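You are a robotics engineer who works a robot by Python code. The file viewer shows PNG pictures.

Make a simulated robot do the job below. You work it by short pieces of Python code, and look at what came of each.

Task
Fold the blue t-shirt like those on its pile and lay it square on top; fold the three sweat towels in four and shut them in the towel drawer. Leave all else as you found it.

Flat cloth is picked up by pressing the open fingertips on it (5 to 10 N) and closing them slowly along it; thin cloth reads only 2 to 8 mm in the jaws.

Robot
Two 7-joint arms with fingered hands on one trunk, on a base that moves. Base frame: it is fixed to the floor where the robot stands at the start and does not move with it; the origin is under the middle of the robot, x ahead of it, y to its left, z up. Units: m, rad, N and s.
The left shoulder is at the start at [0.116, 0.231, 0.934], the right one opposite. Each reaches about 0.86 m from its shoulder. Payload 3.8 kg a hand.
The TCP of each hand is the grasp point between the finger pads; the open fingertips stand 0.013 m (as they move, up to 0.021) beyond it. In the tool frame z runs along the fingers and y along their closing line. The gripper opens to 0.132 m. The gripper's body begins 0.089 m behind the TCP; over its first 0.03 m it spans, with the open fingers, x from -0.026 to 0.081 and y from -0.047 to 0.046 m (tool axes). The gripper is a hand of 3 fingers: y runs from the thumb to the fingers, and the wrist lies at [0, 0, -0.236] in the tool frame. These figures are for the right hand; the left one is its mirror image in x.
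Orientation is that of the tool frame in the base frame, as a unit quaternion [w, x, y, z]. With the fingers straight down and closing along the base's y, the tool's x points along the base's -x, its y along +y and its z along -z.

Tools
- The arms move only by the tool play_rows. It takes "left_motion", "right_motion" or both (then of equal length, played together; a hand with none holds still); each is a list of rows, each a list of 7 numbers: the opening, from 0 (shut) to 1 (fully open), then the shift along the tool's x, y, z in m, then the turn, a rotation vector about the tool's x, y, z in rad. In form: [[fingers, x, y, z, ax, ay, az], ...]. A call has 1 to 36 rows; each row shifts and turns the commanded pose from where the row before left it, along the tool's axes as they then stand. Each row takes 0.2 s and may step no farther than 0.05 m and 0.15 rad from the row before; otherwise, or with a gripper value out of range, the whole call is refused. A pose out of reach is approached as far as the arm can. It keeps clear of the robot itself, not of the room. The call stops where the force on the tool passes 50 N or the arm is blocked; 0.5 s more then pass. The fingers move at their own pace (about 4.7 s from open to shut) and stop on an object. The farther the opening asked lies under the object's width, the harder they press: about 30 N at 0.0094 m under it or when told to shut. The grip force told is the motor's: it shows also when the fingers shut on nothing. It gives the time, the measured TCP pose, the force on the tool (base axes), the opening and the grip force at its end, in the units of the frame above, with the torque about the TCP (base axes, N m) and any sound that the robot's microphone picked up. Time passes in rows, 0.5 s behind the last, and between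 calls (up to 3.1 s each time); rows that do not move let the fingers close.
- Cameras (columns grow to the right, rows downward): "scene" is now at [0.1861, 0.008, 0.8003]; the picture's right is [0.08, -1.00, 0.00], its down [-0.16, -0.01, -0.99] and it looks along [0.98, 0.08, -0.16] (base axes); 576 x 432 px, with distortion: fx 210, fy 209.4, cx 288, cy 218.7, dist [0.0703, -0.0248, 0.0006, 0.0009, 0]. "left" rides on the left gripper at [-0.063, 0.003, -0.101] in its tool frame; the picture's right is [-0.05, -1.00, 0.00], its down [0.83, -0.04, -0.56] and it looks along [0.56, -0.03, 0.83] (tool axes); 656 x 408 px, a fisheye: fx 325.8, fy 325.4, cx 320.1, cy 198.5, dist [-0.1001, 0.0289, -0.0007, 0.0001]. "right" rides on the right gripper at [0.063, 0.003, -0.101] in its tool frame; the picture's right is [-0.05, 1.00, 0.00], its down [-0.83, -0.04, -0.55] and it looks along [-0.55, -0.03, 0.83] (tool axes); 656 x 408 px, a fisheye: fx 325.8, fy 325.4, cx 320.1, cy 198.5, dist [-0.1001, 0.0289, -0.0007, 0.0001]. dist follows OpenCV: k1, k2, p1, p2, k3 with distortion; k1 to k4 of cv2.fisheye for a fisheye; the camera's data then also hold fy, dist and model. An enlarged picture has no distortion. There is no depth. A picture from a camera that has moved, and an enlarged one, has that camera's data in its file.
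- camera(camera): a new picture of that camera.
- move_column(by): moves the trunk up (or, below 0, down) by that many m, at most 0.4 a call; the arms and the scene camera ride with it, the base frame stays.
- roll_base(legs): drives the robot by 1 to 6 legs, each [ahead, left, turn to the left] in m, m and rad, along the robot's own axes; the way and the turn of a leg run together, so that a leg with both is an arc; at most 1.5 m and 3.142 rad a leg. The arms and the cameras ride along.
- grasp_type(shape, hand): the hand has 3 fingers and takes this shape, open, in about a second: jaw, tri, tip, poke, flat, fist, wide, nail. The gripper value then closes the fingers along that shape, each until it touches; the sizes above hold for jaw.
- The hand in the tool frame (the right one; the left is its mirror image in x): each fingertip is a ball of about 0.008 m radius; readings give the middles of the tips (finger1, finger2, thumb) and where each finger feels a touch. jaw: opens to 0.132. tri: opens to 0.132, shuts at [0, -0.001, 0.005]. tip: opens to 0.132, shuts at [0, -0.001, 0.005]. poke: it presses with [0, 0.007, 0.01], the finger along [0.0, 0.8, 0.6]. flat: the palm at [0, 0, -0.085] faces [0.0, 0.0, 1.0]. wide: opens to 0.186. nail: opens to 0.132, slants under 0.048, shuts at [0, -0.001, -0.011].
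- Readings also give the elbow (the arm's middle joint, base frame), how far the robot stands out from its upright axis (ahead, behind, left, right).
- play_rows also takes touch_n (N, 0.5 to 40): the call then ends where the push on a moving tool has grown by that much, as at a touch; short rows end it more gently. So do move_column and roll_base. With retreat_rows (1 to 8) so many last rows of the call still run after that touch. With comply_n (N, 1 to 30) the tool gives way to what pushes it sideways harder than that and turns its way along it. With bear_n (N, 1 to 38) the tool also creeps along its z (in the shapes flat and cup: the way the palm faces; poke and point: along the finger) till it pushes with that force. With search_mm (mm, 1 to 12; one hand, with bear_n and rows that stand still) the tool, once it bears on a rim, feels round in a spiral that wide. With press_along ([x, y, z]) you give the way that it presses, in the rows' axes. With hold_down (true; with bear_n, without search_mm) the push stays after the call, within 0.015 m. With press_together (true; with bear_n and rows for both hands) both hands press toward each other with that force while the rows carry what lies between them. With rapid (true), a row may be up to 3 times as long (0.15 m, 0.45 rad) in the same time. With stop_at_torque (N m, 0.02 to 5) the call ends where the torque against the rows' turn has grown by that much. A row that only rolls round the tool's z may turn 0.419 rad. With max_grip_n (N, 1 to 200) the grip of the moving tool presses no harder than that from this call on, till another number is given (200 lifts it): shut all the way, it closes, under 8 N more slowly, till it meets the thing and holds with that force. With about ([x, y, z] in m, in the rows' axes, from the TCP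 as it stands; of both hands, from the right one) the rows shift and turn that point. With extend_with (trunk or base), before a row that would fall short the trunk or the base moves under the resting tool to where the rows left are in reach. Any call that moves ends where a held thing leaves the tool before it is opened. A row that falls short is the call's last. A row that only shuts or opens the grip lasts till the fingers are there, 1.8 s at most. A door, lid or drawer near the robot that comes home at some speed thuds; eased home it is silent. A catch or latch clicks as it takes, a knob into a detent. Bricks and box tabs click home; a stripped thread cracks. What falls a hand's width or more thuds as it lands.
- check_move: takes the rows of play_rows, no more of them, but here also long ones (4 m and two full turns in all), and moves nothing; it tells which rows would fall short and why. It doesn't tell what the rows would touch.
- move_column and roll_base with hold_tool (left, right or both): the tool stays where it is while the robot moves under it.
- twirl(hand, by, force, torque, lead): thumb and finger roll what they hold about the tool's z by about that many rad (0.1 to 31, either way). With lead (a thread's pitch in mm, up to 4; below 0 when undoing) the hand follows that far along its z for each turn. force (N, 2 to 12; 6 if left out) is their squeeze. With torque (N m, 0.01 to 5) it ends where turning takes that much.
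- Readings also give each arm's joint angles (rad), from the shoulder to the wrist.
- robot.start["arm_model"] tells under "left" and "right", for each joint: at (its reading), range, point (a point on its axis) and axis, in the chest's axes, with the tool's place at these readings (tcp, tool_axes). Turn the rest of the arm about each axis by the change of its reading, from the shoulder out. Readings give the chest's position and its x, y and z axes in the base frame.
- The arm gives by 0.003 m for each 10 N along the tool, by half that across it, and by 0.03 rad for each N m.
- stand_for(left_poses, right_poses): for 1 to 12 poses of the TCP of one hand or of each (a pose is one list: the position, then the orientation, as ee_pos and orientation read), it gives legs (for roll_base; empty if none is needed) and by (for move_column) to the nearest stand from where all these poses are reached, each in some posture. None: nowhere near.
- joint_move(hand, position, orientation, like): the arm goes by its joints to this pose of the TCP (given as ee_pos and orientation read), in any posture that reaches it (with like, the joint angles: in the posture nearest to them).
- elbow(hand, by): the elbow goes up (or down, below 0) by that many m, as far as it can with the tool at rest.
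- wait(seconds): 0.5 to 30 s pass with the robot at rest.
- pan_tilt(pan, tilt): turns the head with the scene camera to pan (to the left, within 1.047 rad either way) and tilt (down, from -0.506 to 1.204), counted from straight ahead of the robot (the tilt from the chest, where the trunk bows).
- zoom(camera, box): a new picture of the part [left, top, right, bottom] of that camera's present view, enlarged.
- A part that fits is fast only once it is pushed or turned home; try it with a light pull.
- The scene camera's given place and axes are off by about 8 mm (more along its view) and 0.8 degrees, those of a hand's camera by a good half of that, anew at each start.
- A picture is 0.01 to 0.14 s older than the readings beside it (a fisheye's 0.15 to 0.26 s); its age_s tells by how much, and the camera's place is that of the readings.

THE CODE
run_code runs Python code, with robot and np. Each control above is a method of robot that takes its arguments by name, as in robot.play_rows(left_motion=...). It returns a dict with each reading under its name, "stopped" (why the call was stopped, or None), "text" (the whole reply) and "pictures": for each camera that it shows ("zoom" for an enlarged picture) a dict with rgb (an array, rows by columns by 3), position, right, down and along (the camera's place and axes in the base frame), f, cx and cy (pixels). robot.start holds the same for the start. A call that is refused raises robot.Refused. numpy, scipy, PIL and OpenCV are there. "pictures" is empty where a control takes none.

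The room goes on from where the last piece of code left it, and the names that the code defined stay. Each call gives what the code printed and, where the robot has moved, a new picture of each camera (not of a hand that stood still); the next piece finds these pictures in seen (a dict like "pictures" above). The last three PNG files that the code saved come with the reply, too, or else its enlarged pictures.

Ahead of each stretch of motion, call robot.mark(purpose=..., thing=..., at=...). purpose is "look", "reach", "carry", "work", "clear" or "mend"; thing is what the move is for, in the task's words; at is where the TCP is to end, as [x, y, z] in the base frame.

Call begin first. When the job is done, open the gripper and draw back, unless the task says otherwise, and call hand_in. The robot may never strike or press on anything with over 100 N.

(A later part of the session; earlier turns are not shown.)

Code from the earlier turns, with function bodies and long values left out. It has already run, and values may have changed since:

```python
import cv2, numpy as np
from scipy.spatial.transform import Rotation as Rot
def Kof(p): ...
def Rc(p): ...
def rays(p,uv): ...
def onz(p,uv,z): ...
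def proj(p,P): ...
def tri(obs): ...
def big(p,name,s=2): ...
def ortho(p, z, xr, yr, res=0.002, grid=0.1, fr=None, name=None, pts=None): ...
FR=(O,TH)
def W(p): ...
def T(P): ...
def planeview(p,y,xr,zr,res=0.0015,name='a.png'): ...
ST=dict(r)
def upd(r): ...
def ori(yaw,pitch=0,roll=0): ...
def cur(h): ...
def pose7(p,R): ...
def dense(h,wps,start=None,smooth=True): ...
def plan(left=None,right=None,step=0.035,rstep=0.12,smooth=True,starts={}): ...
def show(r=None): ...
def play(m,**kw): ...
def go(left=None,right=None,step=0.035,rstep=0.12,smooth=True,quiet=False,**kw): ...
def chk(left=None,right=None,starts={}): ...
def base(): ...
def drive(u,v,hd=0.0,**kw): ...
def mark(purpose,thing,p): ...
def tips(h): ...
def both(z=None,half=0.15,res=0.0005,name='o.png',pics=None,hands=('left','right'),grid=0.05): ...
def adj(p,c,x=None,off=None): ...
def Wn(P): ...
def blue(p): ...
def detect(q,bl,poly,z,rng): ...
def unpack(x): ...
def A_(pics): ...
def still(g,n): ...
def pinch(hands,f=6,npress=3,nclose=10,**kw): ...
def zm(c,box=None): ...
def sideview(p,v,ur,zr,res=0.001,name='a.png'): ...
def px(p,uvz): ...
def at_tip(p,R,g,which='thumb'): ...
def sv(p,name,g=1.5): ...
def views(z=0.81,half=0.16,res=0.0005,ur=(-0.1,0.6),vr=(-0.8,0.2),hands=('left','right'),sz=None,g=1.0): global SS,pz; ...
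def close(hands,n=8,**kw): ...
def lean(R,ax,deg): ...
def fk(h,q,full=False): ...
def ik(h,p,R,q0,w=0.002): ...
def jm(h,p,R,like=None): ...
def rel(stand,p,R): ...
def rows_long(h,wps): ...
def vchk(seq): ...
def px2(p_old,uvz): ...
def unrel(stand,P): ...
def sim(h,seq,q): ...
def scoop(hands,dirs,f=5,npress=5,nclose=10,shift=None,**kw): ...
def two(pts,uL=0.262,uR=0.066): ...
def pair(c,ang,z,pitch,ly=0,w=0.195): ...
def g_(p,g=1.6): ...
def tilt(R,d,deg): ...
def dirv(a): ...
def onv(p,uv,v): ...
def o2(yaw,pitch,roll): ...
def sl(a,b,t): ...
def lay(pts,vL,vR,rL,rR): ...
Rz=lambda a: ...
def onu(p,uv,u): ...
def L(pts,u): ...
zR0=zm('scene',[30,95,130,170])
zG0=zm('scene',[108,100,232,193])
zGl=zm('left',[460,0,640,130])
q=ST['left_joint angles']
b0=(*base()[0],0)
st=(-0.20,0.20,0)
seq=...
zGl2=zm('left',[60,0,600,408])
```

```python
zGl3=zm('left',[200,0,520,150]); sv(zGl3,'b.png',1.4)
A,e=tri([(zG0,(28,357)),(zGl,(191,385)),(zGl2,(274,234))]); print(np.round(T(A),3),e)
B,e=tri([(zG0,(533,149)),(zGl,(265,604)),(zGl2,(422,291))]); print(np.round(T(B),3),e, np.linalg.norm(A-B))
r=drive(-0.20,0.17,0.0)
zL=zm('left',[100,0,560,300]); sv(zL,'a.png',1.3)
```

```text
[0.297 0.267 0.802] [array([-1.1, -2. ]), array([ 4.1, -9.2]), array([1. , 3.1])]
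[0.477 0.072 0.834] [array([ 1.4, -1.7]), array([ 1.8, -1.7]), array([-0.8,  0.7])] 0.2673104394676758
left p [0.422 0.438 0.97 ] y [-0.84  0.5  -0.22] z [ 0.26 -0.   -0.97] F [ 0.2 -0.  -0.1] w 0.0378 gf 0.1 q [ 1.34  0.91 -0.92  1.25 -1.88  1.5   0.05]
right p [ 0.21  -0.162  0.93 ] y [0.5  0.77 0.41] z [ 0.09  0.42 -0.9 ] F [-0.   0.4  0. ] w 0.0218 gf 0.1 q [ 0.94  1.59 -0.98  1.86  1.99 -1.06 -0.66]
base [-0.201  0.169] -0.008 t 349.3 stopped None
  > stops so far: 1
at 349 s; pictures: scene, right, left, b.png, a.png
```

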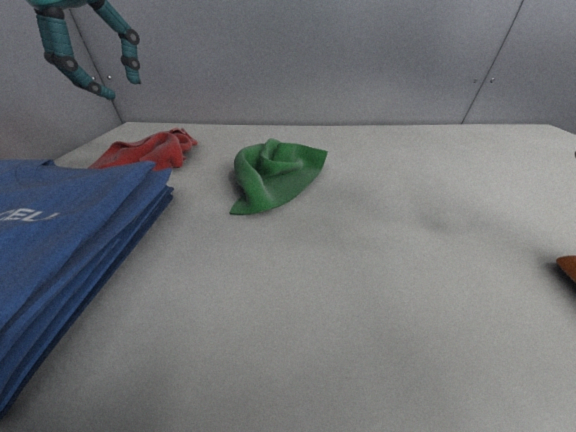

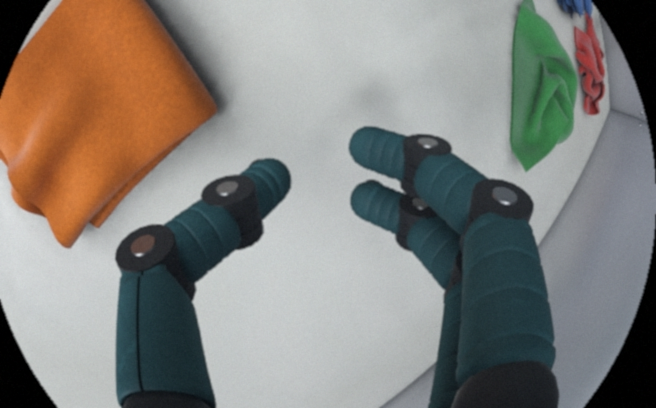

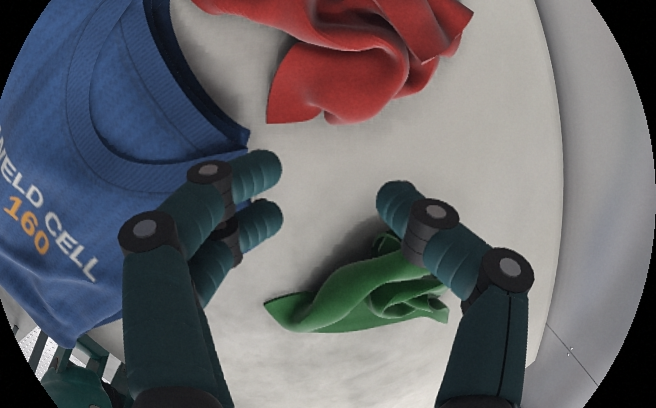

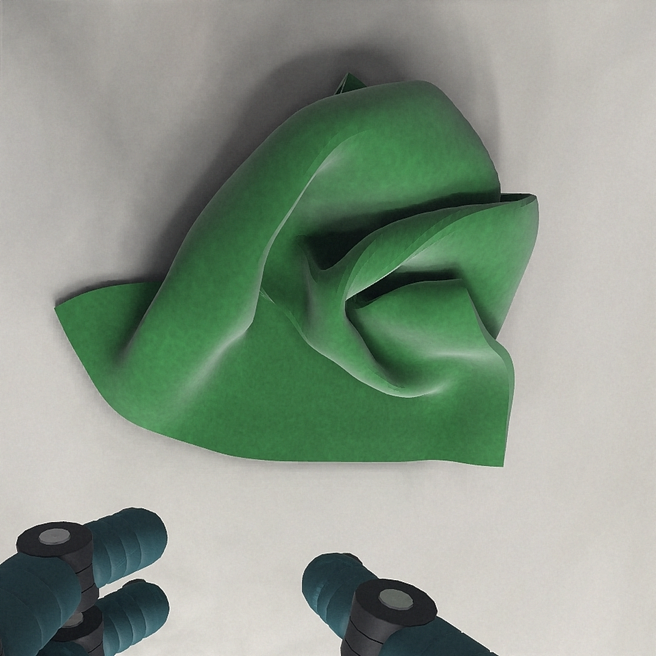

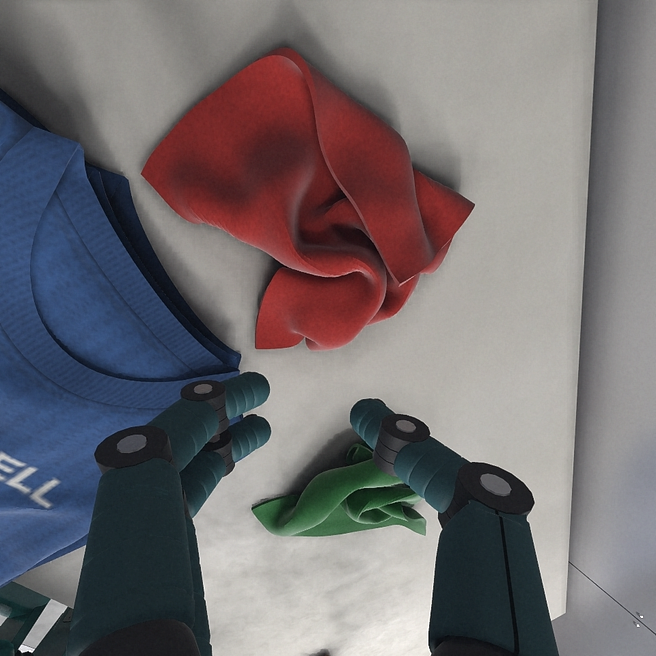

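```python
zR1=zm('left',[170,0,500,140]); 
ortho(zR1,0.81,(0.33,0.68),(0.33,0.68),res=0.0005,fr=FR,name='o.png')
im=np.array(__import__('PIL.Image').Image.open('o.png')) if False else None
zR2=zm('left',[240,20,420,150]); sv(zR2,'a.png',1.6)
zR3=zm('scene',[85,105,205,195]); sv(zR3,'b.png',1.6)
```

```text
at 349 s; pictures: o.png, a.png, b.png
```

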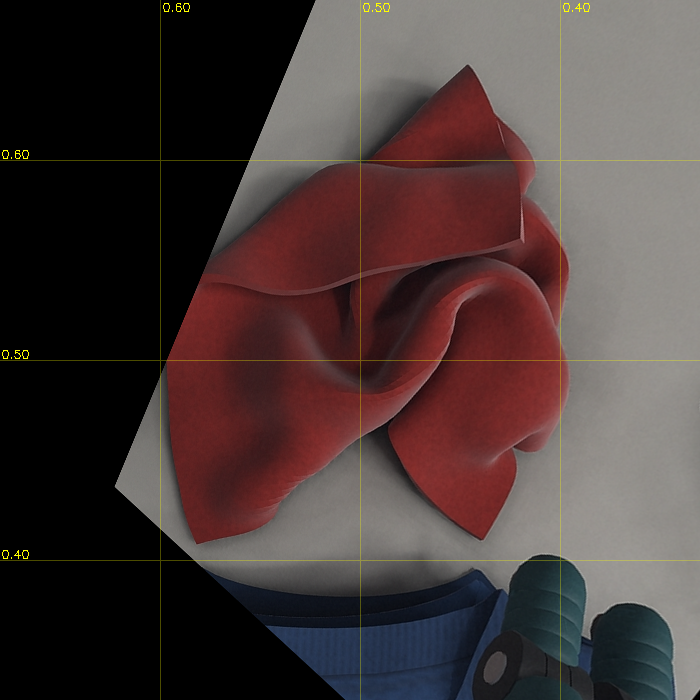

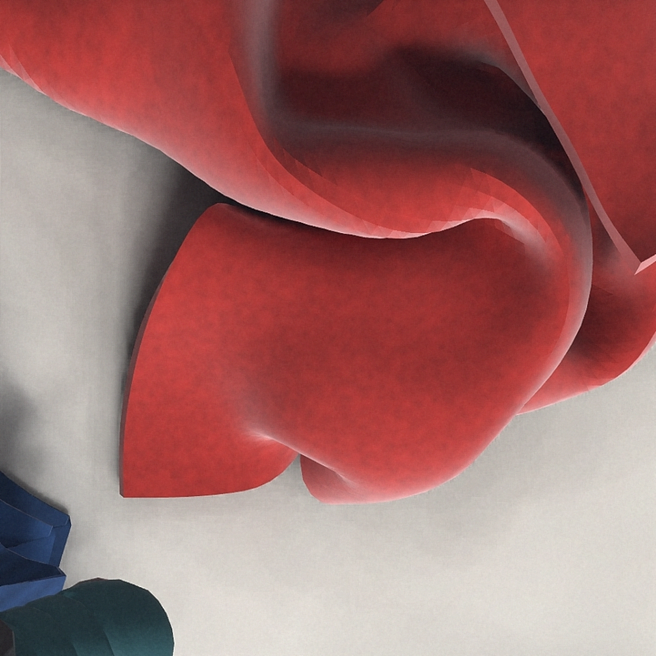

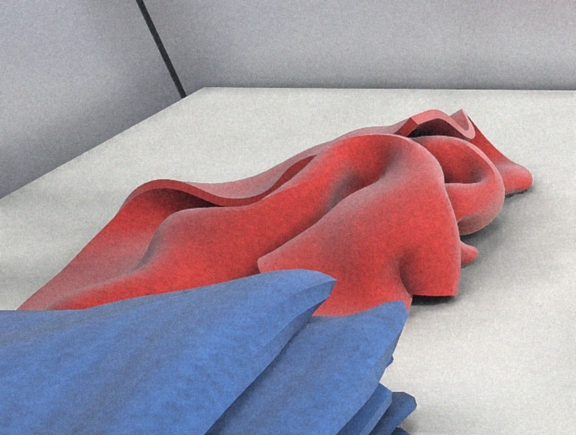

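```python
zR4=zm('scene',[160,118,205,152]); sv(zR4,'a.png',1.7)
zR5=zm('left',[385,0,485,95]); sv(zR5,'b.png',1.7)
pr=A_(robot.camera(camera='right')['pictures'])['right']
zR6=zm('right',[555,40,635,125]); sv(zR6,'c.png',1.4)
C3,e=tri([(zR0,(357,104)),(zR3,(413,118)),(zR2,(638,270))]); print(np.round(T(C3),3),e)
print(proj(zR4,C3),proj(zR5,C3),proj(zR6,C3))
```

```text
[0.536 0.433 0.858] [array([1. , 0.1]), array([-2. ,  0.9]), array([3. , 1.9])]
[[157.5352 152.0005]] [[196.0715 495.7886]] [[422.2817 564.1932]]
at 349 s; pictures: a.png, b.png, c.png
```

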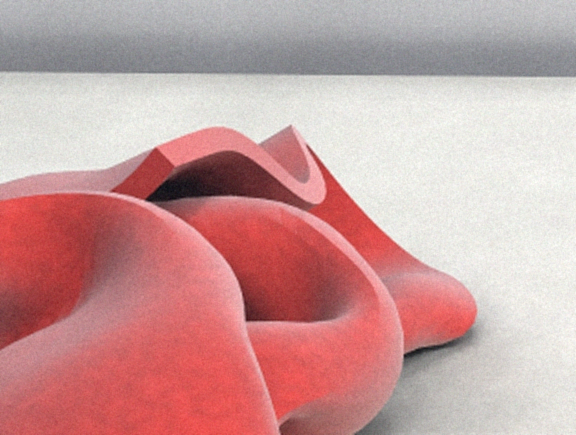

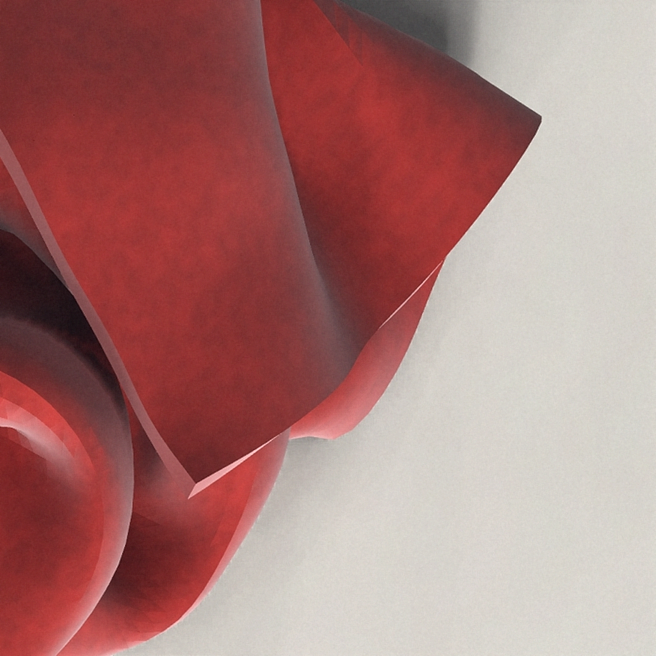

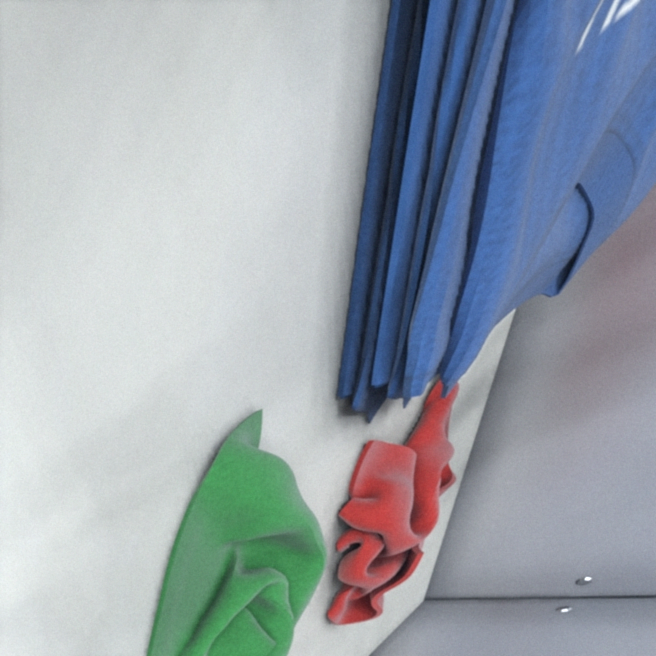

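```python
C1,e=tri([(zR0,(221,325)),(zR2,(122,495)),(zR6,(368,441))]); print('C1',np.round(T(C1),3),e)
E1,e=tri([(zR0,(170,245)),(zR2,(215,205)),(zR3,(258,260)),(zR6,(415,450))]); print('E1',np.round(T(E1),3),e)
E2,e=tri([(zR0,(338,283)),(zR2,(300,455)),(zR3,(413,293))]); print('E2',np.round(T(E2),3),e)
E3,e=tri([(zR0,(390,287)),(zR2,(322,502)),(zR3,(457,296)),(zR6,(340,514))]); print('E3',np.round(T(E3),3),e)
zP=zm('left',[130,0,300,170]); sv(zP,'a.png',1.6)
zP2=zm('scene',[30,140,190,230]); sv(zP2,'b.png',1.6)
for zz in (0.81,0.85):
    print(zz,[np.round(T(onz(zL,uv,zz))[0],3) for uv in [(125,178),(82,145),(135,290),(180,345),(240,355),(238,368),(100,230)]])
```

```text
C1 [0.406 0.438 0.802] [array([-4.1,  9.1]), array([-12.5,   7. ]), array([1.7, 7.1])]
E1 [0.456 0.486 0.82 ] [array([-6.3,  3.9]), array([-34.6,  20.6]), array([-8.3,  6.5]), array([ 0.1, 15.8])]
E2 [0.458 0.421 0.804] [array([ 0.4, -1.4]), array([3.6, 1.8]), array([-2.6,  2.5])]
E3 [0.457 0.403 0.801] [array([-9.1,  1.7]), array([ 4.8, 10.2]), array([-6. ,  6.2]), array([-0.7,  5.4])]
0.81 [array([0.398, 0.584, 0.81 ]), array([0.386, 0.608, 0.81 ]), array([0.354, 0.528, 0.81 ]), array([0.355, 0.476, 0.81 ]), array([0.395, 0.441, 0.81 ]), array([0.386, 0.432, 0.81 ]), array([0.362, 0.569, 0.81 ])]
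0.85 [array([0.402, 0.571, 0.85 ]), array([0.392, 0.592, 0.85 ]), array([0.365, 0.523, 0.85 ]), array([0.366, 0.48 , 0.85 ]), array([0.399, 0.45 , 0.85 ]), array([0.392, 0.442, 0.85 ]), array([0.371, 0.558, 0.85 ])]
at 349 s; pictures: a.png, b.png
```

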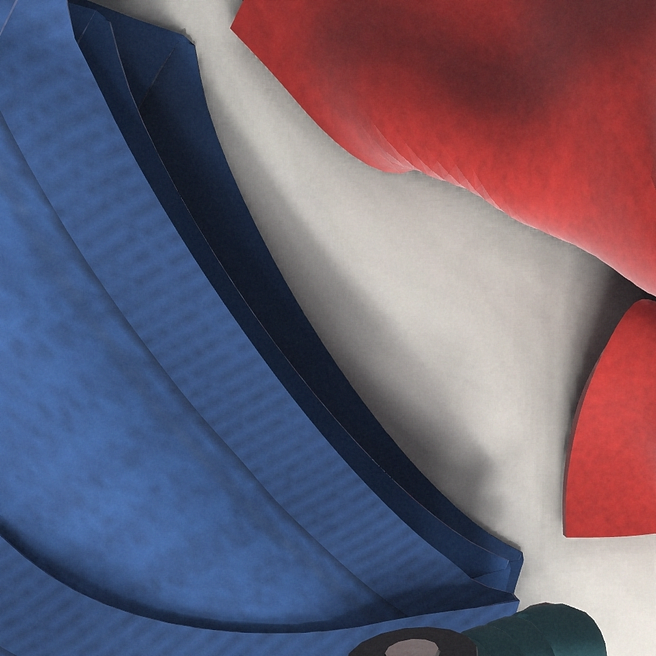

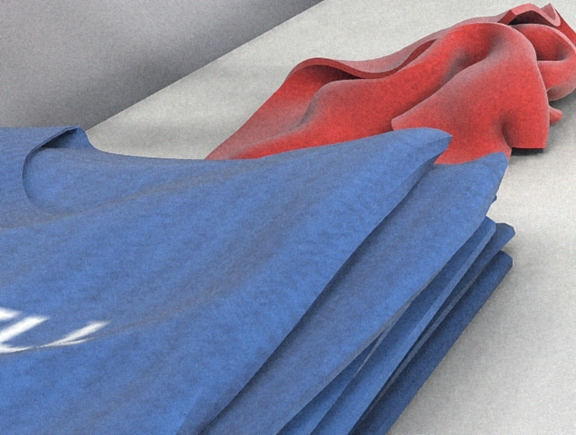

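```python
for pit in (0,5,8):
    Rg=ori(316,pit,0)
    Lw=[((0.425,0.445,0.95),o2(205,10,0),0.22),((0.43,0.45,0.92),o2(260,7,0),0.22),((0.435,0.453,0.875),Rg,0.22),((0.435,0.453,0.812),Rg,0.22)]
    chk(Lw,None)
print(ST['trunk travel left (down, up)'])
```

```text
24 left hand would fall short: row 24 (row 24: the arm is stretched; short by 0.019 m and 0.0 rad; the last pose is in reach with the trunk moved by -0.05 m; with extend_with the robot looks for a place from which the rows are in reach)
left fingertips at the last pose, as now bent (base frame): [[1.136, 0.287, 0.807], [1.157, 0.299, 0.807], [1.12, 0.339, 0.808]]
24 every row is in reach
left fingertips at the last pose, as now bent (base frame): [[1.137, 0.287, 0.808], [1.158, 0.299, 0.809], [1.121, 0.339, 0.806]]
24 every row is in reach
left fingertips at the last pose, as now bent (base frame): [[1.137, 0.287, 0.809], [1.158, 0.299, 0.811], [1.121, 0.339, 0.806]]
[-0.48, 0.001]
at 349 s; pictures: scene
```

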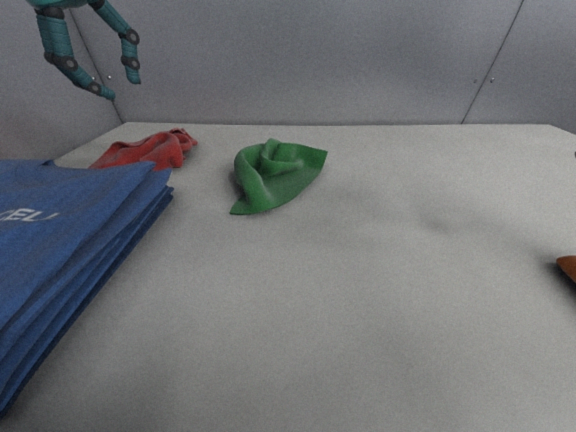

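```python
Rg=ori(316,8,0)
mark('reach','red sweat towel',(0.435,0.453,0.816))
Lw=[((0.427,0.445,0.955),o2(205,12,0),0.22),((0.432,0.45,0.925),o2(262,10,0),0.22),((0.435,0.453,0.868),Rg,0.22)]
r=go(Lw,None,step=0.03,rstep=0.14)
print(T(ST['left_elbow']))
views(z=0.81,half=0.1,res=0.0004,ur=(0.2,0.7),vr=(0.0,0.7),hands=('left',),g=1.4)
```

```text
left p [0.434 0.452 0.868] y [ 0.71 -0.69  0.1 ] z [ 0.14  0.   -0.99] F [-0.2 -0.1 -0.1] w 0.0285 gf 0.1 q [ 1.22  0.67 -0.74  0.88 -2.09  1.5   2.71]
right p [ 0.21  -0.163  0.93 ] y [0.5  0.77 0.41] z [ 0.09  0.42 -0.9 ] F [ 0.   0.  -0.1] w 0.0218 gf 0.1 q [ 0.94  1.59 -0.98  1.86  1.99 -1.06 -0.66]
base [-0.201  0.169] -0.008 t 354.2 stopped None
  > left joints allow a turn about the tool's z of: [5.76, -0.349]
  > stops so far: 1
[0.1119 0.5243 1.099 ]
at 354 s; pictures: scene, left, o1.png, o.png
```

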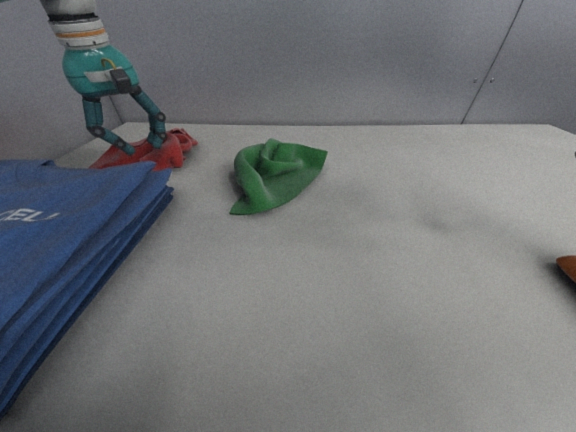

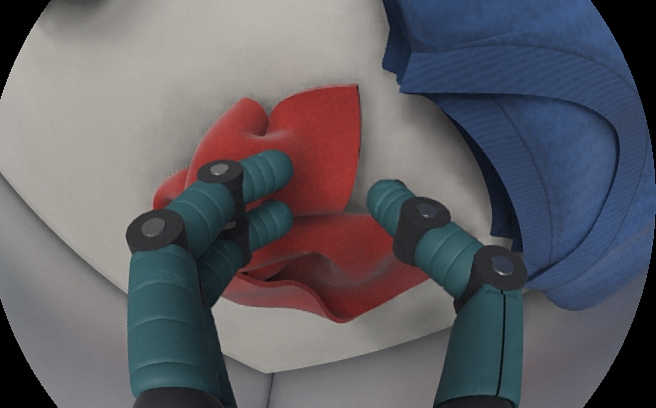

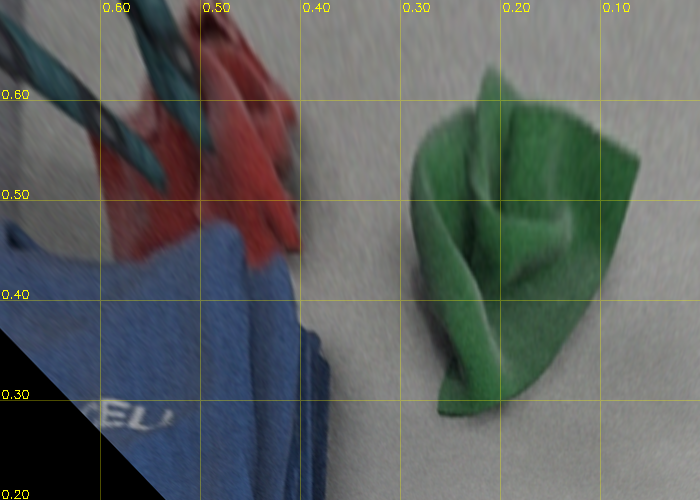

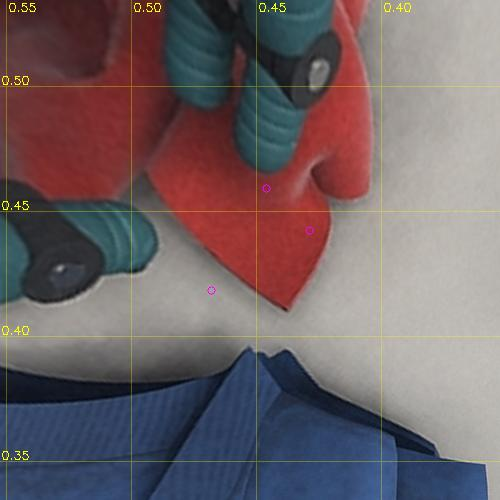

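```python
r=go([((0.435,0.454,0.828),Rg,0.22)],None,step=0.015,quiet=True)
print(r['stopped'],ST['left_wrist_force'],ST['left_joint angles'])
r=scoop(['left'],[(0.72,-0.69,0)],f=6,npress=5,nclose=9,shift=0.006,max_grip_n=14)
print(tips('left'))
z=zm('left',[220,60,440,280]); sv(z,'a.png',1.5)
```

```text
None [-0.2, 0.0, 0.1] [1.189, 0.621, -0.759, 0.792, -2.103, 1.41, 2.669]
left p [0.442 0.45  0.818] y [ 0.71 -0.69  0.11] z [ 0.14 -0.01 -0.99] F [-0.7  0.1  6.3] w 0.0062 gf 13.8 q [ 1.21  0.58 -0.76  0.7  -2.1   1.37  2.63]
right p [ 0.21  -0.163  0.929] y [0.5  0.77 0.41] z [ 0.09  0.42 -0.9 ] F [0.  0.2 0.2] w 0.0218 gf 0.0 q [ 0.94  1.59 -0.98  1.86  1.99 -1.06 -0.66]
base [-0.201  0.169] -0.008 t 359.9 stopped None
  > left_mean force: [-0.66, 0.47, 6.58]
  > right_mean force: [0.16, 0.24, -0.05]
  > left joints allow a turn about the tool's z of: [5.585, -0.349]
  > stops so far: 1
[[0.4394 0.4357 0.8148]
 [0.4569 0.4525 0.8164]
 [0.4365 0.4556 0.8153]]
at 360 s; pictures: scene, left, a.png
```

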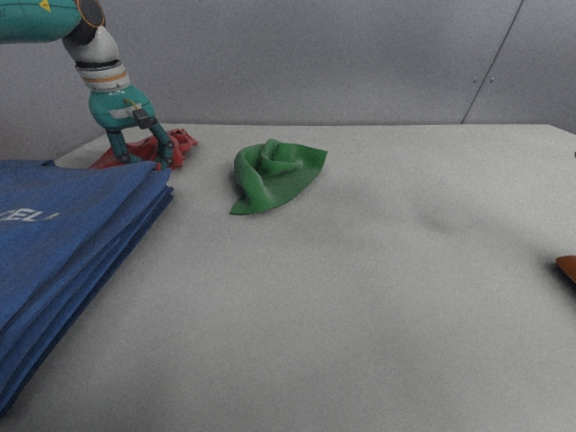

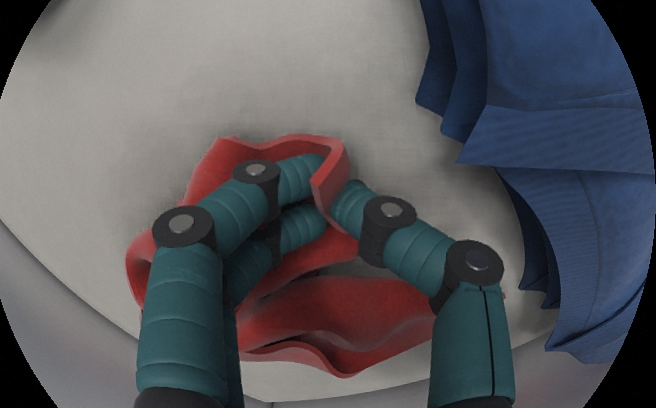

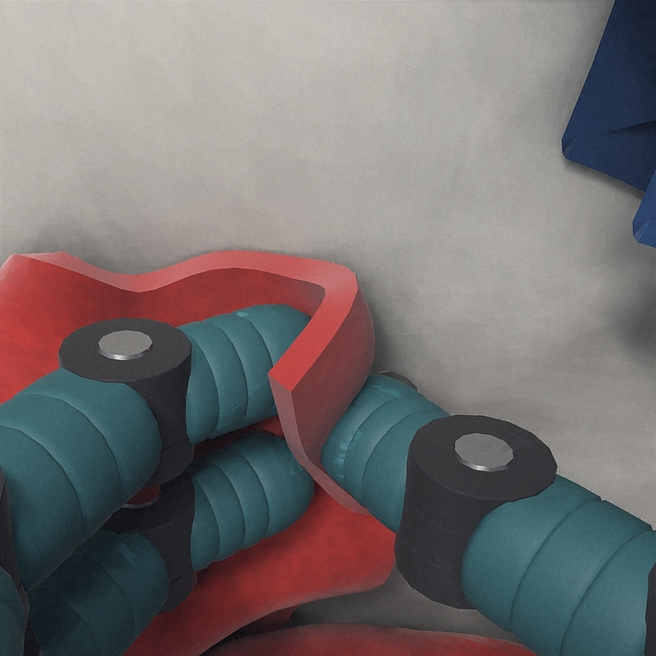

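```python
b0=(*base()[0],np.degrees(base()[1]))
q=ST['left_joint angles']
path=[((0.45,0.45,0.90),o2(300,10,0)),((0.47,0.44,1.02),o2(255,25,0)),((0.48,0.42,1.14),o2(210,40,-5)),((0.47,0.39,1.26),o2(180,55,-15))]
sim('left',[(b0,p,R) for p,R in path],q)
chk([(p,R,0) for p,R in path],None)
```

```text
left [ 1.28  0.68 -0.77  0.85 -2.06  1.49  2.42] err 0.000 0.00 elbow [0.12 0.52 1.12]
left [ 1.35  0.86 -0.79  1.18 -2.04  1.46  1.83] err 0.000 0.00 elbow [0.11 0.56 1.16]
left [ 1.46  0.98 -0.78  1.36 -2.    1.35  1.12] err 0.000 0.00 elbow [0.09 0.59 1.21]
left [ 1.52  1.08 -0.7   1.47 -1.92  1.2   0.58] err 0.000 0.00 elbow [0.08 0.6  1.24]
19 every row is in reach
left fingertips at the last pose, as now bent (base frame): [[1.154, 0.254, 1.246], [1.143, 0.232, 1.249], [1.156, 0.241, 1.262]]
at 360 s; pictures: scene
```

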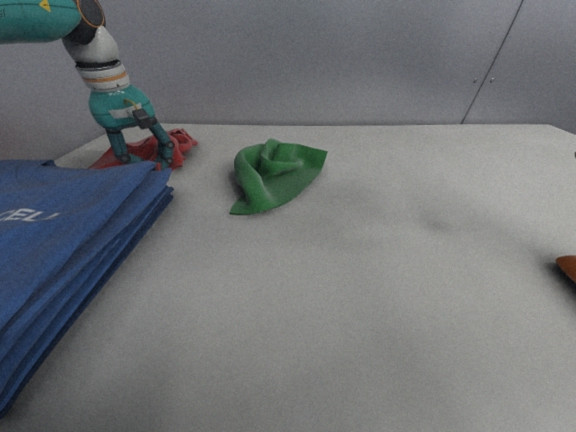

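```python
mark('carry','red sweat towel',path[-1][0])
r=go([(p,R,0) for p,R in path],None,step=0.03,rstep=0.13)
print(T(ST['left_elbow']))
```

```text
left p [0.47  0.388 1.257] y [-0.58  0.   -0.82] z [ 0.79 -0.26 -0.56] F [-0.   0.1 -0.2] w 0.002 gf 13.6 q [ 1.53  1.09 -0.73  1.48 -1.91  1.18  0.59]
right p [ 0.21  -0.163  0.929] y [0.5  0.77 0.41] z [ 0.09  0.42 -0.9 ] F [-0.1  0.2 -0.3] w 0.0218 gf 0.1 q [ 0.94  1.59 -0.98  1.86  1.99 -1.06 -0.66]
base [-0.201  0.169] -0.008 t 364.7 stopped None
  > left joints allow a turn about the tool's z of: [3.665, -2.967]
  > stops so far: 1
[0.0761 0.6056 1.2411]
at 365 s; pictures: scene, left
```

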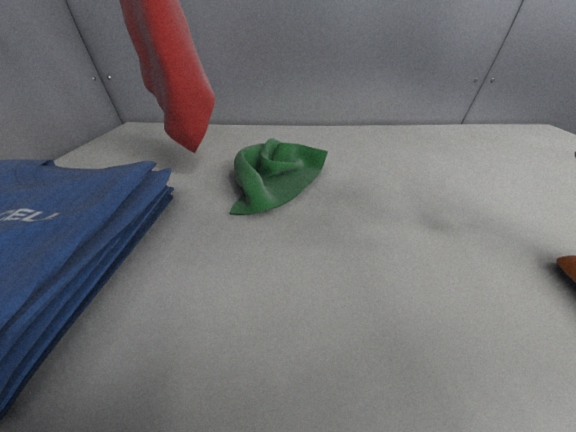

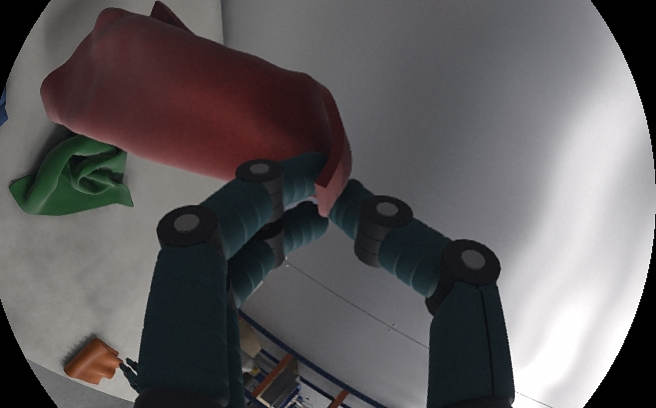

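```python
z=zm('left',[250,80,410,240]); sv(z,'a.png',2.0)
print(ST['left_touch'] if 'left_touch' in r else None, tips('left'))
print(r['text'][:1500])
```

```text
None [[0.4717 0.3985 1.2476]
 [0.4672 0.3756 1.2501]
 [0.4752 0.3885 1.2608]]
t: 364.7
left_ee_pos: [1.1499, 0.2433, 1.2572]
left_orientation: [0.182, -0.48, 0.741, -0.434]
left_wrist_force: [0.0, 0.1, -0.2]
left_moment: [-0.02, 0.04, -0.02]
left_grip_width: 0.002
left_grasp_force: 13.6
left_shape: jaw
left_fingertips: [[-0.0114, 0.0071, 0.0038], [0.012, 0.0076, 0.0048], [-0.0006, -0.0057, 0.0018]]
left_joint angles: [1.534, 1.089, -0.731, 1.477, -1.908, 1.183, 0.588]
left_elbow: [0.831, 0.561, 1.2411]
right_ee_pos: [0.7476, -0.2144, 0.9294]
right_orientation: [0.015, 0.39, 0.894, 0.22]
right_wrist_force: [0.0, 0.2, -0.3]
right_moment: [0.0, -0.04, 0.0]
right_grip_width: 0.0218
right_grasp_force: 0.1
right_shape: jaw
right_fingertips: [[0.0128, 0.019, 0.0049], [-0.0124, 0.0191, 0.0045], [0.0003, -0.02, 0.0039]]
right_joint angles: [0.937, 1.593, -0.983, 1.862, 1.99, -1.063, -0.66]
right_elbow: [0.412, -0.342, 1.212]
left joints allow a turn about the tool's z of: [3.665, -2.967]
trunk travel left (down, up): [-0.48, 0.001]
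robot x, y, heading: [0.4441, 0.2183, -0.288]
stands out: [0.69, 0.28, 0.51, 0.62]
chest position: [0.4289, 0.2214, 1.1825]
chest axes: [[0.9524, -0.277, -0.1277], [0.2792, 0.9602, 0.0], [0.1227, -0.0356, 0.9918]]
head pan, tilt: [0.0, 0.702]
stops so far: 1
at 368 s; pictures: a.png
```

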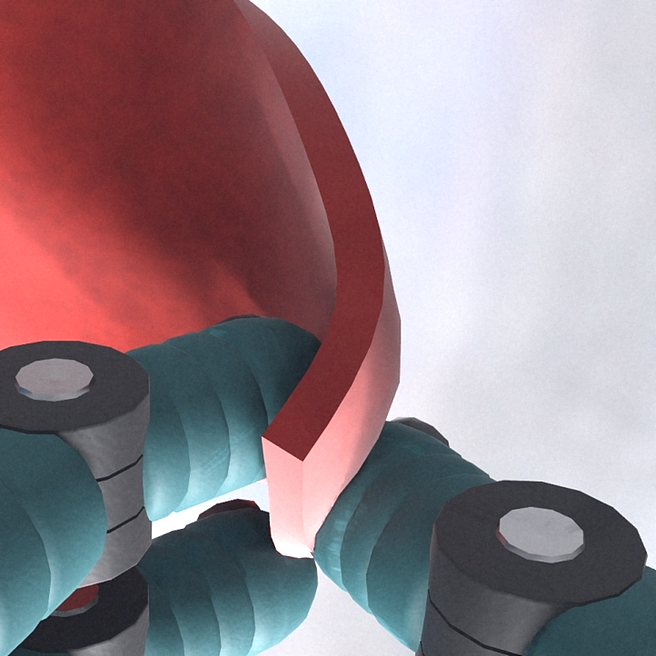

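```python
Lw=[((0.42,0.335,1.285),o2(180,55,-25),0),((0.32,0.29,1.285),o2(180,52,-35),0)]
Rw=[((0.26,-0.10,0.97),ori(30,5,55),0.27),((0.31,0.0,0.99),ori(0,0,88),0.27)]
chk(Lw,Rw)
sim('left',[(b0,p,R) for p,R,g in Lw],ST['left_joint angles'])
sim('right',[(b0,p,R) for p,R,g in Rw],ST['right_joint angles'])
```

```text
12 every row is in reach
left fingertips at the last pose, as now bent (base frame): [[0.984, 0.196, 1.272], [0.968, 0.179, 1.279], [0.983, 0.187, 1.288]]
right fingertips at the last pose, as now bent (base frame): [[0.908, -0.086, 1.002], [0.908, -0.087, 0.978], [0.87, -0.076, 0.99]]
left [ 1.52  1.11 -0.65  1.63 -1.79  1.18  0.65] err 0.000 0.00 elbow [0.07 0.61 1.24]
left [ 1.44  1.21 -0.53  1.93 -1.64  1.17  0.82] err 0.000 0.00 elbow [0.04 0.64 1.24]
right [ 0.87  1.4  -0.88  1.57  2.49 -1.09 -0.47] err 0.000 0.00 elbow [-0.05 -0.37  1.16]
right [ 0.9   0.98 -0.86  1.17  2.86 -1.27 -0.21] err 0.000 0.00 elbow [ 0.02 -0.29  1.07]
at 371 s; pictures: scene
```

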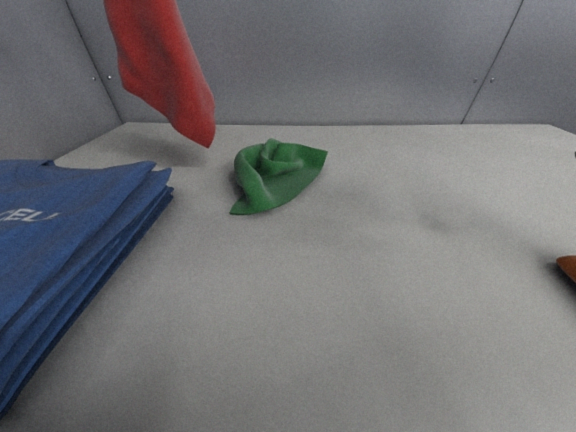

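```python
Lw=[((0.43,0.335,1.285),o2(180,55,-25),0),((0.35,0.28,1.285),o2(180,52,-32),0)]
Rw=[((0.25,-0.11,0.97),ori(30,5,55),0.27),((0.29,-0.03,0.99),ori(0,0,82),0.27)]
mark('carry','red sweat towel',(0.17,0.22,1.285))
r=go(Lw,Rw,step=0.025,rstep=0.12)
print(T(ST['left_elbow']))
r=drive(-0.38,0.11,0.0)
```

```text
left p [0.35  0.279 1.284] y [-0.61  0.   -0.79] z [ 0.67 -0.53 -0.52] F [ 0.3  0.2 -0.3] w 0.002 gf 14.2 q [ 1.5   1.13 -0.6   1.84 -1.72  1.21  0.82]
right p [ 0.29  -0.03   0.989] y [ 1.  0. -0.] z [-0.    0.99 -0.14] F [ 0.1  0.9 -0.1] w 0.0355 gf 0.1 q [ 0.75  0.99 -0.58  1.27  2.59 -1.32 -0.02]
base [-0.201  0.169] -0.008 t 374.1 stopped None
  > left joints allow a turn about the tool's z of: [3.84, -2.618]
  > right joints allow a turn about the tool's z of: [3.142, -3.316]
  > stops so far: 1
[0.066  0.6185 1.24  ]
left p [0.173 0.222 1.283] y [-0.62  0.   -0.79] z [ 0.67 -0.52 -0.52] F [ 0.4  0.1 -0.2] w 0.002 gf 13.9 q [ 1.5   1.13 -0.6   1.84 -1.72  1.21  0.82]
right p [ 0.113 -0.087  0.99 ] y [ 1.  0. -0.] z [-0.    0.99 -0.14] F [-0.1  0.8 -0.5] w 0.0355 gf 0.1 q [ 0.75  1.   -0.58  1.27  2.59 -1.32 -0.03]
base [-0.378  0.109] 0.003 t 376.2 stopped None
  > stops so far: 1
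at 376 s; pictures: scene, right, left
```

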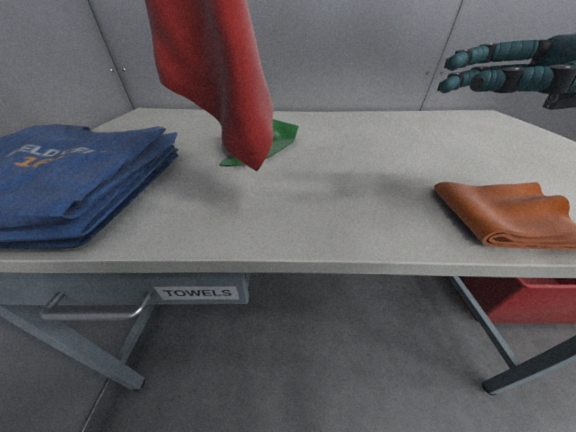

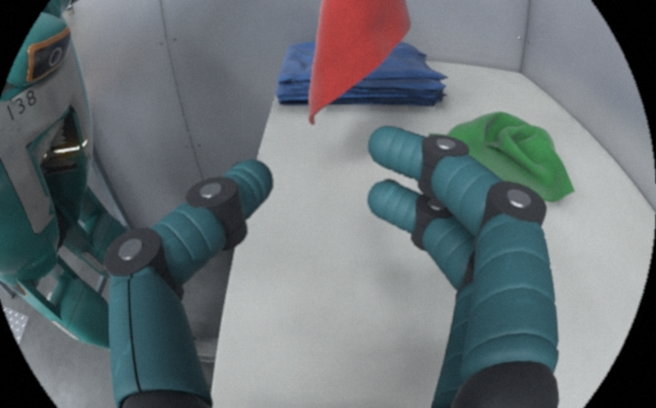

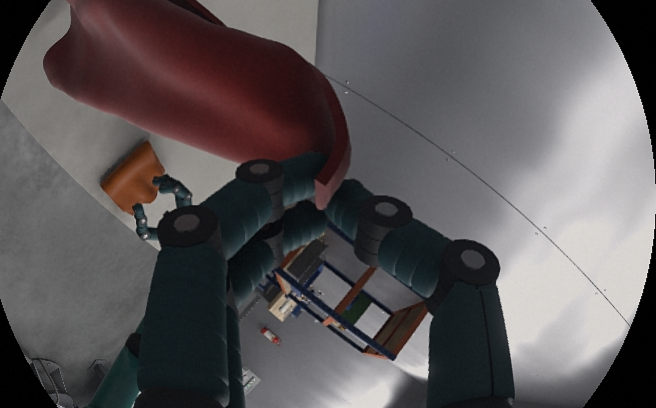

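```python
mark('reach','red sweat towel',(0.15,-0.03,1.02))
Lw=[((0.14,0.22,1.205),o2(180,42,-38),0)]
Rw=[((0.15,-0.03,1.03),ori(0,0,92),0.27)]
chk(Lw,Rw)
r=go(Lw,Rw,step=0.02)
```

```text
2 every row is in reach
left fingertips at the last pose, as now bent (base frame): [[0.789, 0.179, 1.193], [0.774, 0.163, 1.203], [0.79, 0.171, 1.208]]
right fingertips at the last pose, as now bent (base frame): [[0.751, -0.073, 1.043], [0.752, -0.072, 1.019], [0.701, -0.059, 1.03]]
left p [0.139 0.22  1.205] y [-0.74  0.   -0.67] z [ 0.53 -0.62 -0.59] F [-0.   0.1 -0.3] w 0.002 gf 14.3 q [ 1.3   1.17 -0.56  1.94 -1.59  1.13  0.82]
right p [ 0.149 -0.03   1.031] y [1. 0. 0.] z [-0.    1.    0.04] F [ 0.1  0.9 -0.5] w 0.0355 gf 0.0 q [ 0.81  0.74 -0.39  1.17  2.47 -1.35  0.08]
base [-0.378  0.109] 0.003 t 377.9 stopped None
  > left joints allow a turn about the tool's z of: [3.665, -2.094]
  > right joints allow a turn about the tool's z of: [3.142, -3.316]
  > stops so far: 1
at 378 s; pictures: scene, right, left
```

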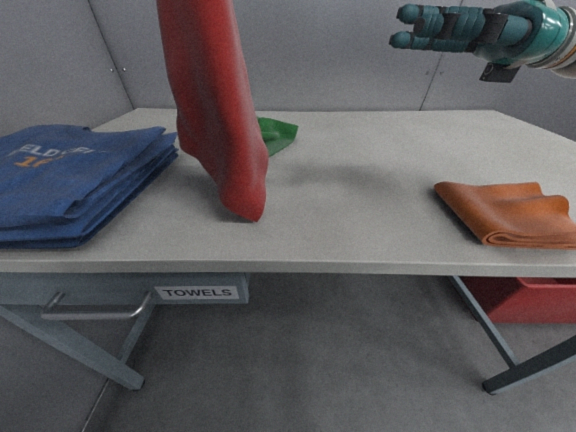

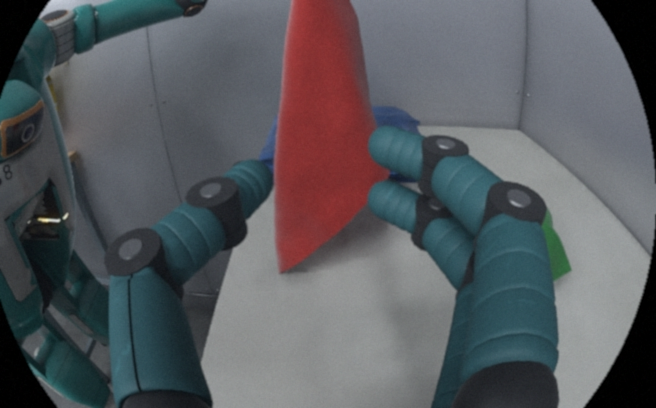

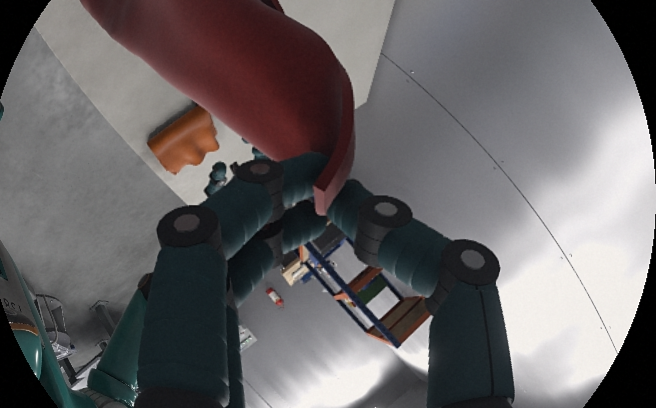

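```python
za=zm('scene',[90,0,370,230]); sv(za,'a.png',1.7)
zb=zm('right',[200,0,480,290]); sv(zb,'b.png',1.2)
zc=zm('left',[60,0,400,230]); sv(zc,'c.png',2.2)
```

```text
at 382 s; pictures: a.png, b.png, c.png
```

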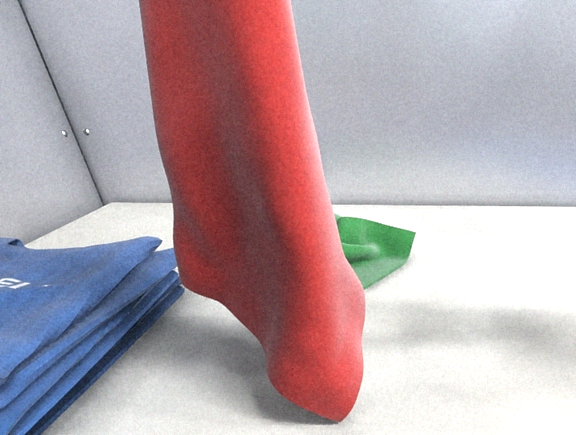

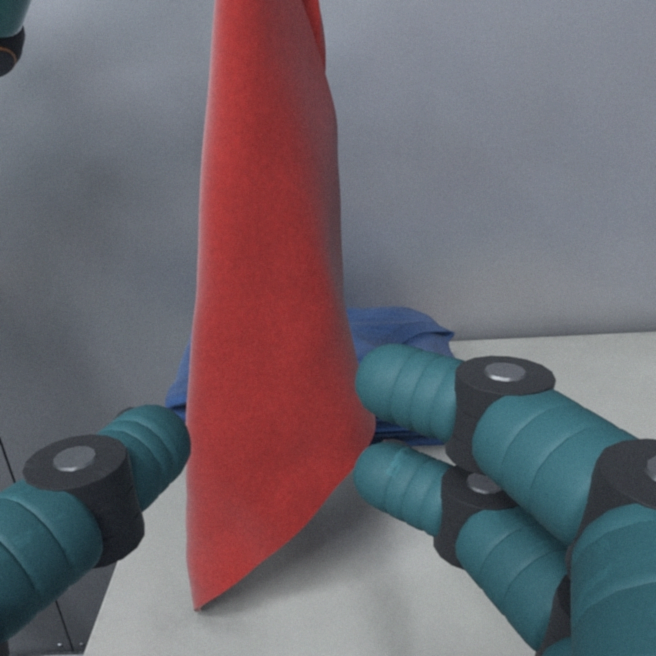

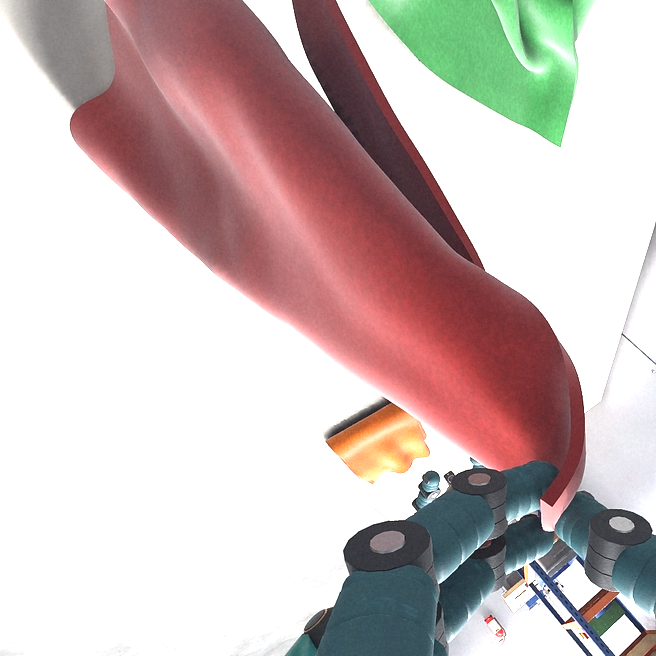

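```python
def spin(R,a): return R*Rot.from_euler('z',np.radians(a))
for (pi_,ro) in [(30,-25),(35,-20),(25,-35),(40,-15)]:
    R0=o2(180,pi_,ro)
    Lw=[((0.15,0.22,1.205),spin(Rot.concatenate([cur('left')[1],R0]).mean(),50),0),((0.16,0.22,1.205),spin(R0,100),0),((0.16,0.22,1.205),spin(R0,150),0),((0.16,0.22,1.205),spin(R0,180),0)]
    m=plan(Lw,None,0.045,0.14); print(pi_,ro,robot.check_move(**m)['text'].split('\n')[0][:200])
    sim('left',[((*base()[0],0),p,R) for p,R,g in Lw],ST['left_joint angles'])
```

```text
30 -25 every row is in reach
left [ 1.44  1.12 -0.64  1.84 -1.59  1.29  0.01] err 0.000 0.00 elbow [-0.11  0.56  1.22]
left [ 1.56  1.05 -0.72  1.72 -1.58  1.44 -0.82] err 0.000 0.00 elbow [-0.09  0.53  1.24]
left [ 1.56  1.05 -0.73  1.72 -1.58  1.43 -1.69] err 0.000 0.00 elbow [-0.09  0.53  1.24]
left [ 1.56  1.05 -0.73  1.72 -1.58  1.43 -2.22] err 0.000 0.00 elbow [-0.09  0.53  1.24]
35 -20 every row is in reach
left [ 1.46  1.13 -0.67  1.89 -1.65  1.28  0.06] err 0.000 0.00 elbow [-0.11  0.56  1.23]
left [ 1.6   1.07 -0.8   1.81 -1.68  1.42 -0.74] err 0.000 0.00 elbow [-0.1   0.54  1.25]
left [ 1.62  1.08 -0.82  1.81 -1.67  1.4  -1.61] err 0.000 0.00 elbow [-0.1   0.54  1.26]
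left [ 1.63  1.09 -0.84  1.81 -1.66  1.39 -2.13] err 0.000 0.00 elbow [-0.1   0.54  1.26]
25 -35 every row is in reach
left [ 1.38  1.1  -0.58  1.8  -1.51  1.28 -0.06] err 0.000 0.00 elbow [-0.11  0.56  1.21]
left [ 1.45  1.02 -0.6   1.63 -1.45  1.42 -0.93] err 0.000 0.00 elbow [-0.09  0.54  1.22]
left [ 1.44  1.01 -0.57  1.63 -1.47  1.44 -1.8 ] err 0.000 0.00 elbow [-0.09  0.54  1.21]
left [ 1.44  1.   -0.56  1.63 -1.48  1.45 -2.33] err 0.000 0.00 elbow [-0.09  0.53  1.21]
40 -15 every row is in reach
left [ 1.47  1.14 -0.7   1.93 -1.71  1.28  0.11] err 0.000 0.00 elbow [-0.11  0.56  1.23]
left [ 1.65  1.08 -0.87  1.89 -1.79  1.42 -0.64] err 0.000 0.00 elbow [-0.1   0.53  1.27]
left [ 1.69  1.1  -0.92  1.89 -1.77  1.39 -1.51] err 0.000 0.00 elbow [-0.1   0.54  1.27]
left [ 1.71  1.12 -0.96  1.89 -1.76  1.37 -2.03] err 0.000 0.00 elbow [-0.1   0.54  1.28]
at 383 s; pictures: scene
```

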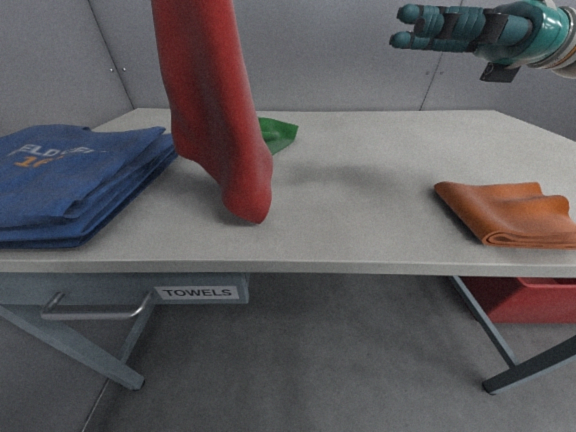

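```python
R0=o2(180,30,-25)
mark('work','red sweat towel',(0.16,0.22,1.215))
Lw=[((0.15,0.22,1.212),spin(Rot.concatenate([cur('left')[1],R0]).mean(),50),0),((0.16,0.22,1.215),spin(R0,125),0)]
r=go(Lw,None,step=0.02,rstep=0.13)
za=zm('scene',[90,0,370,230]); sv(za,'a.png',1.5)
zb=zm('right',[200,0,480,290]); sv(zb,'b.png',1.2)
```

```text
left p [0.16  0.219 1.215] y [ 0.67  0.74 -0.01] z [ 0.45 -0.42 -0.78] F [ 0.3  0.1 -0.5] w 0.002 gf 14.1 q [ 1.58  1.04 -0.72  1.7  -1.57  1.45 -1.26]
right p [ 0.149 -0.03   1.031] y [ 1. -0.  0.] z [0.   1.   0.03] F [-0.1  0.7 -0.4] w 0.0355 gf 0.0 q [ 0.81  0.74 -0.39  1.17  2.47 -1.34  0.08]
base [-0.378  0.109] 0.003 t 386.6 stopped None
  > left joints allow a turn about the tool's z of: [1.745, -4.189]
  > stops so far: 1
at 387 s; pictures: scene, left, a.png, b.png
```

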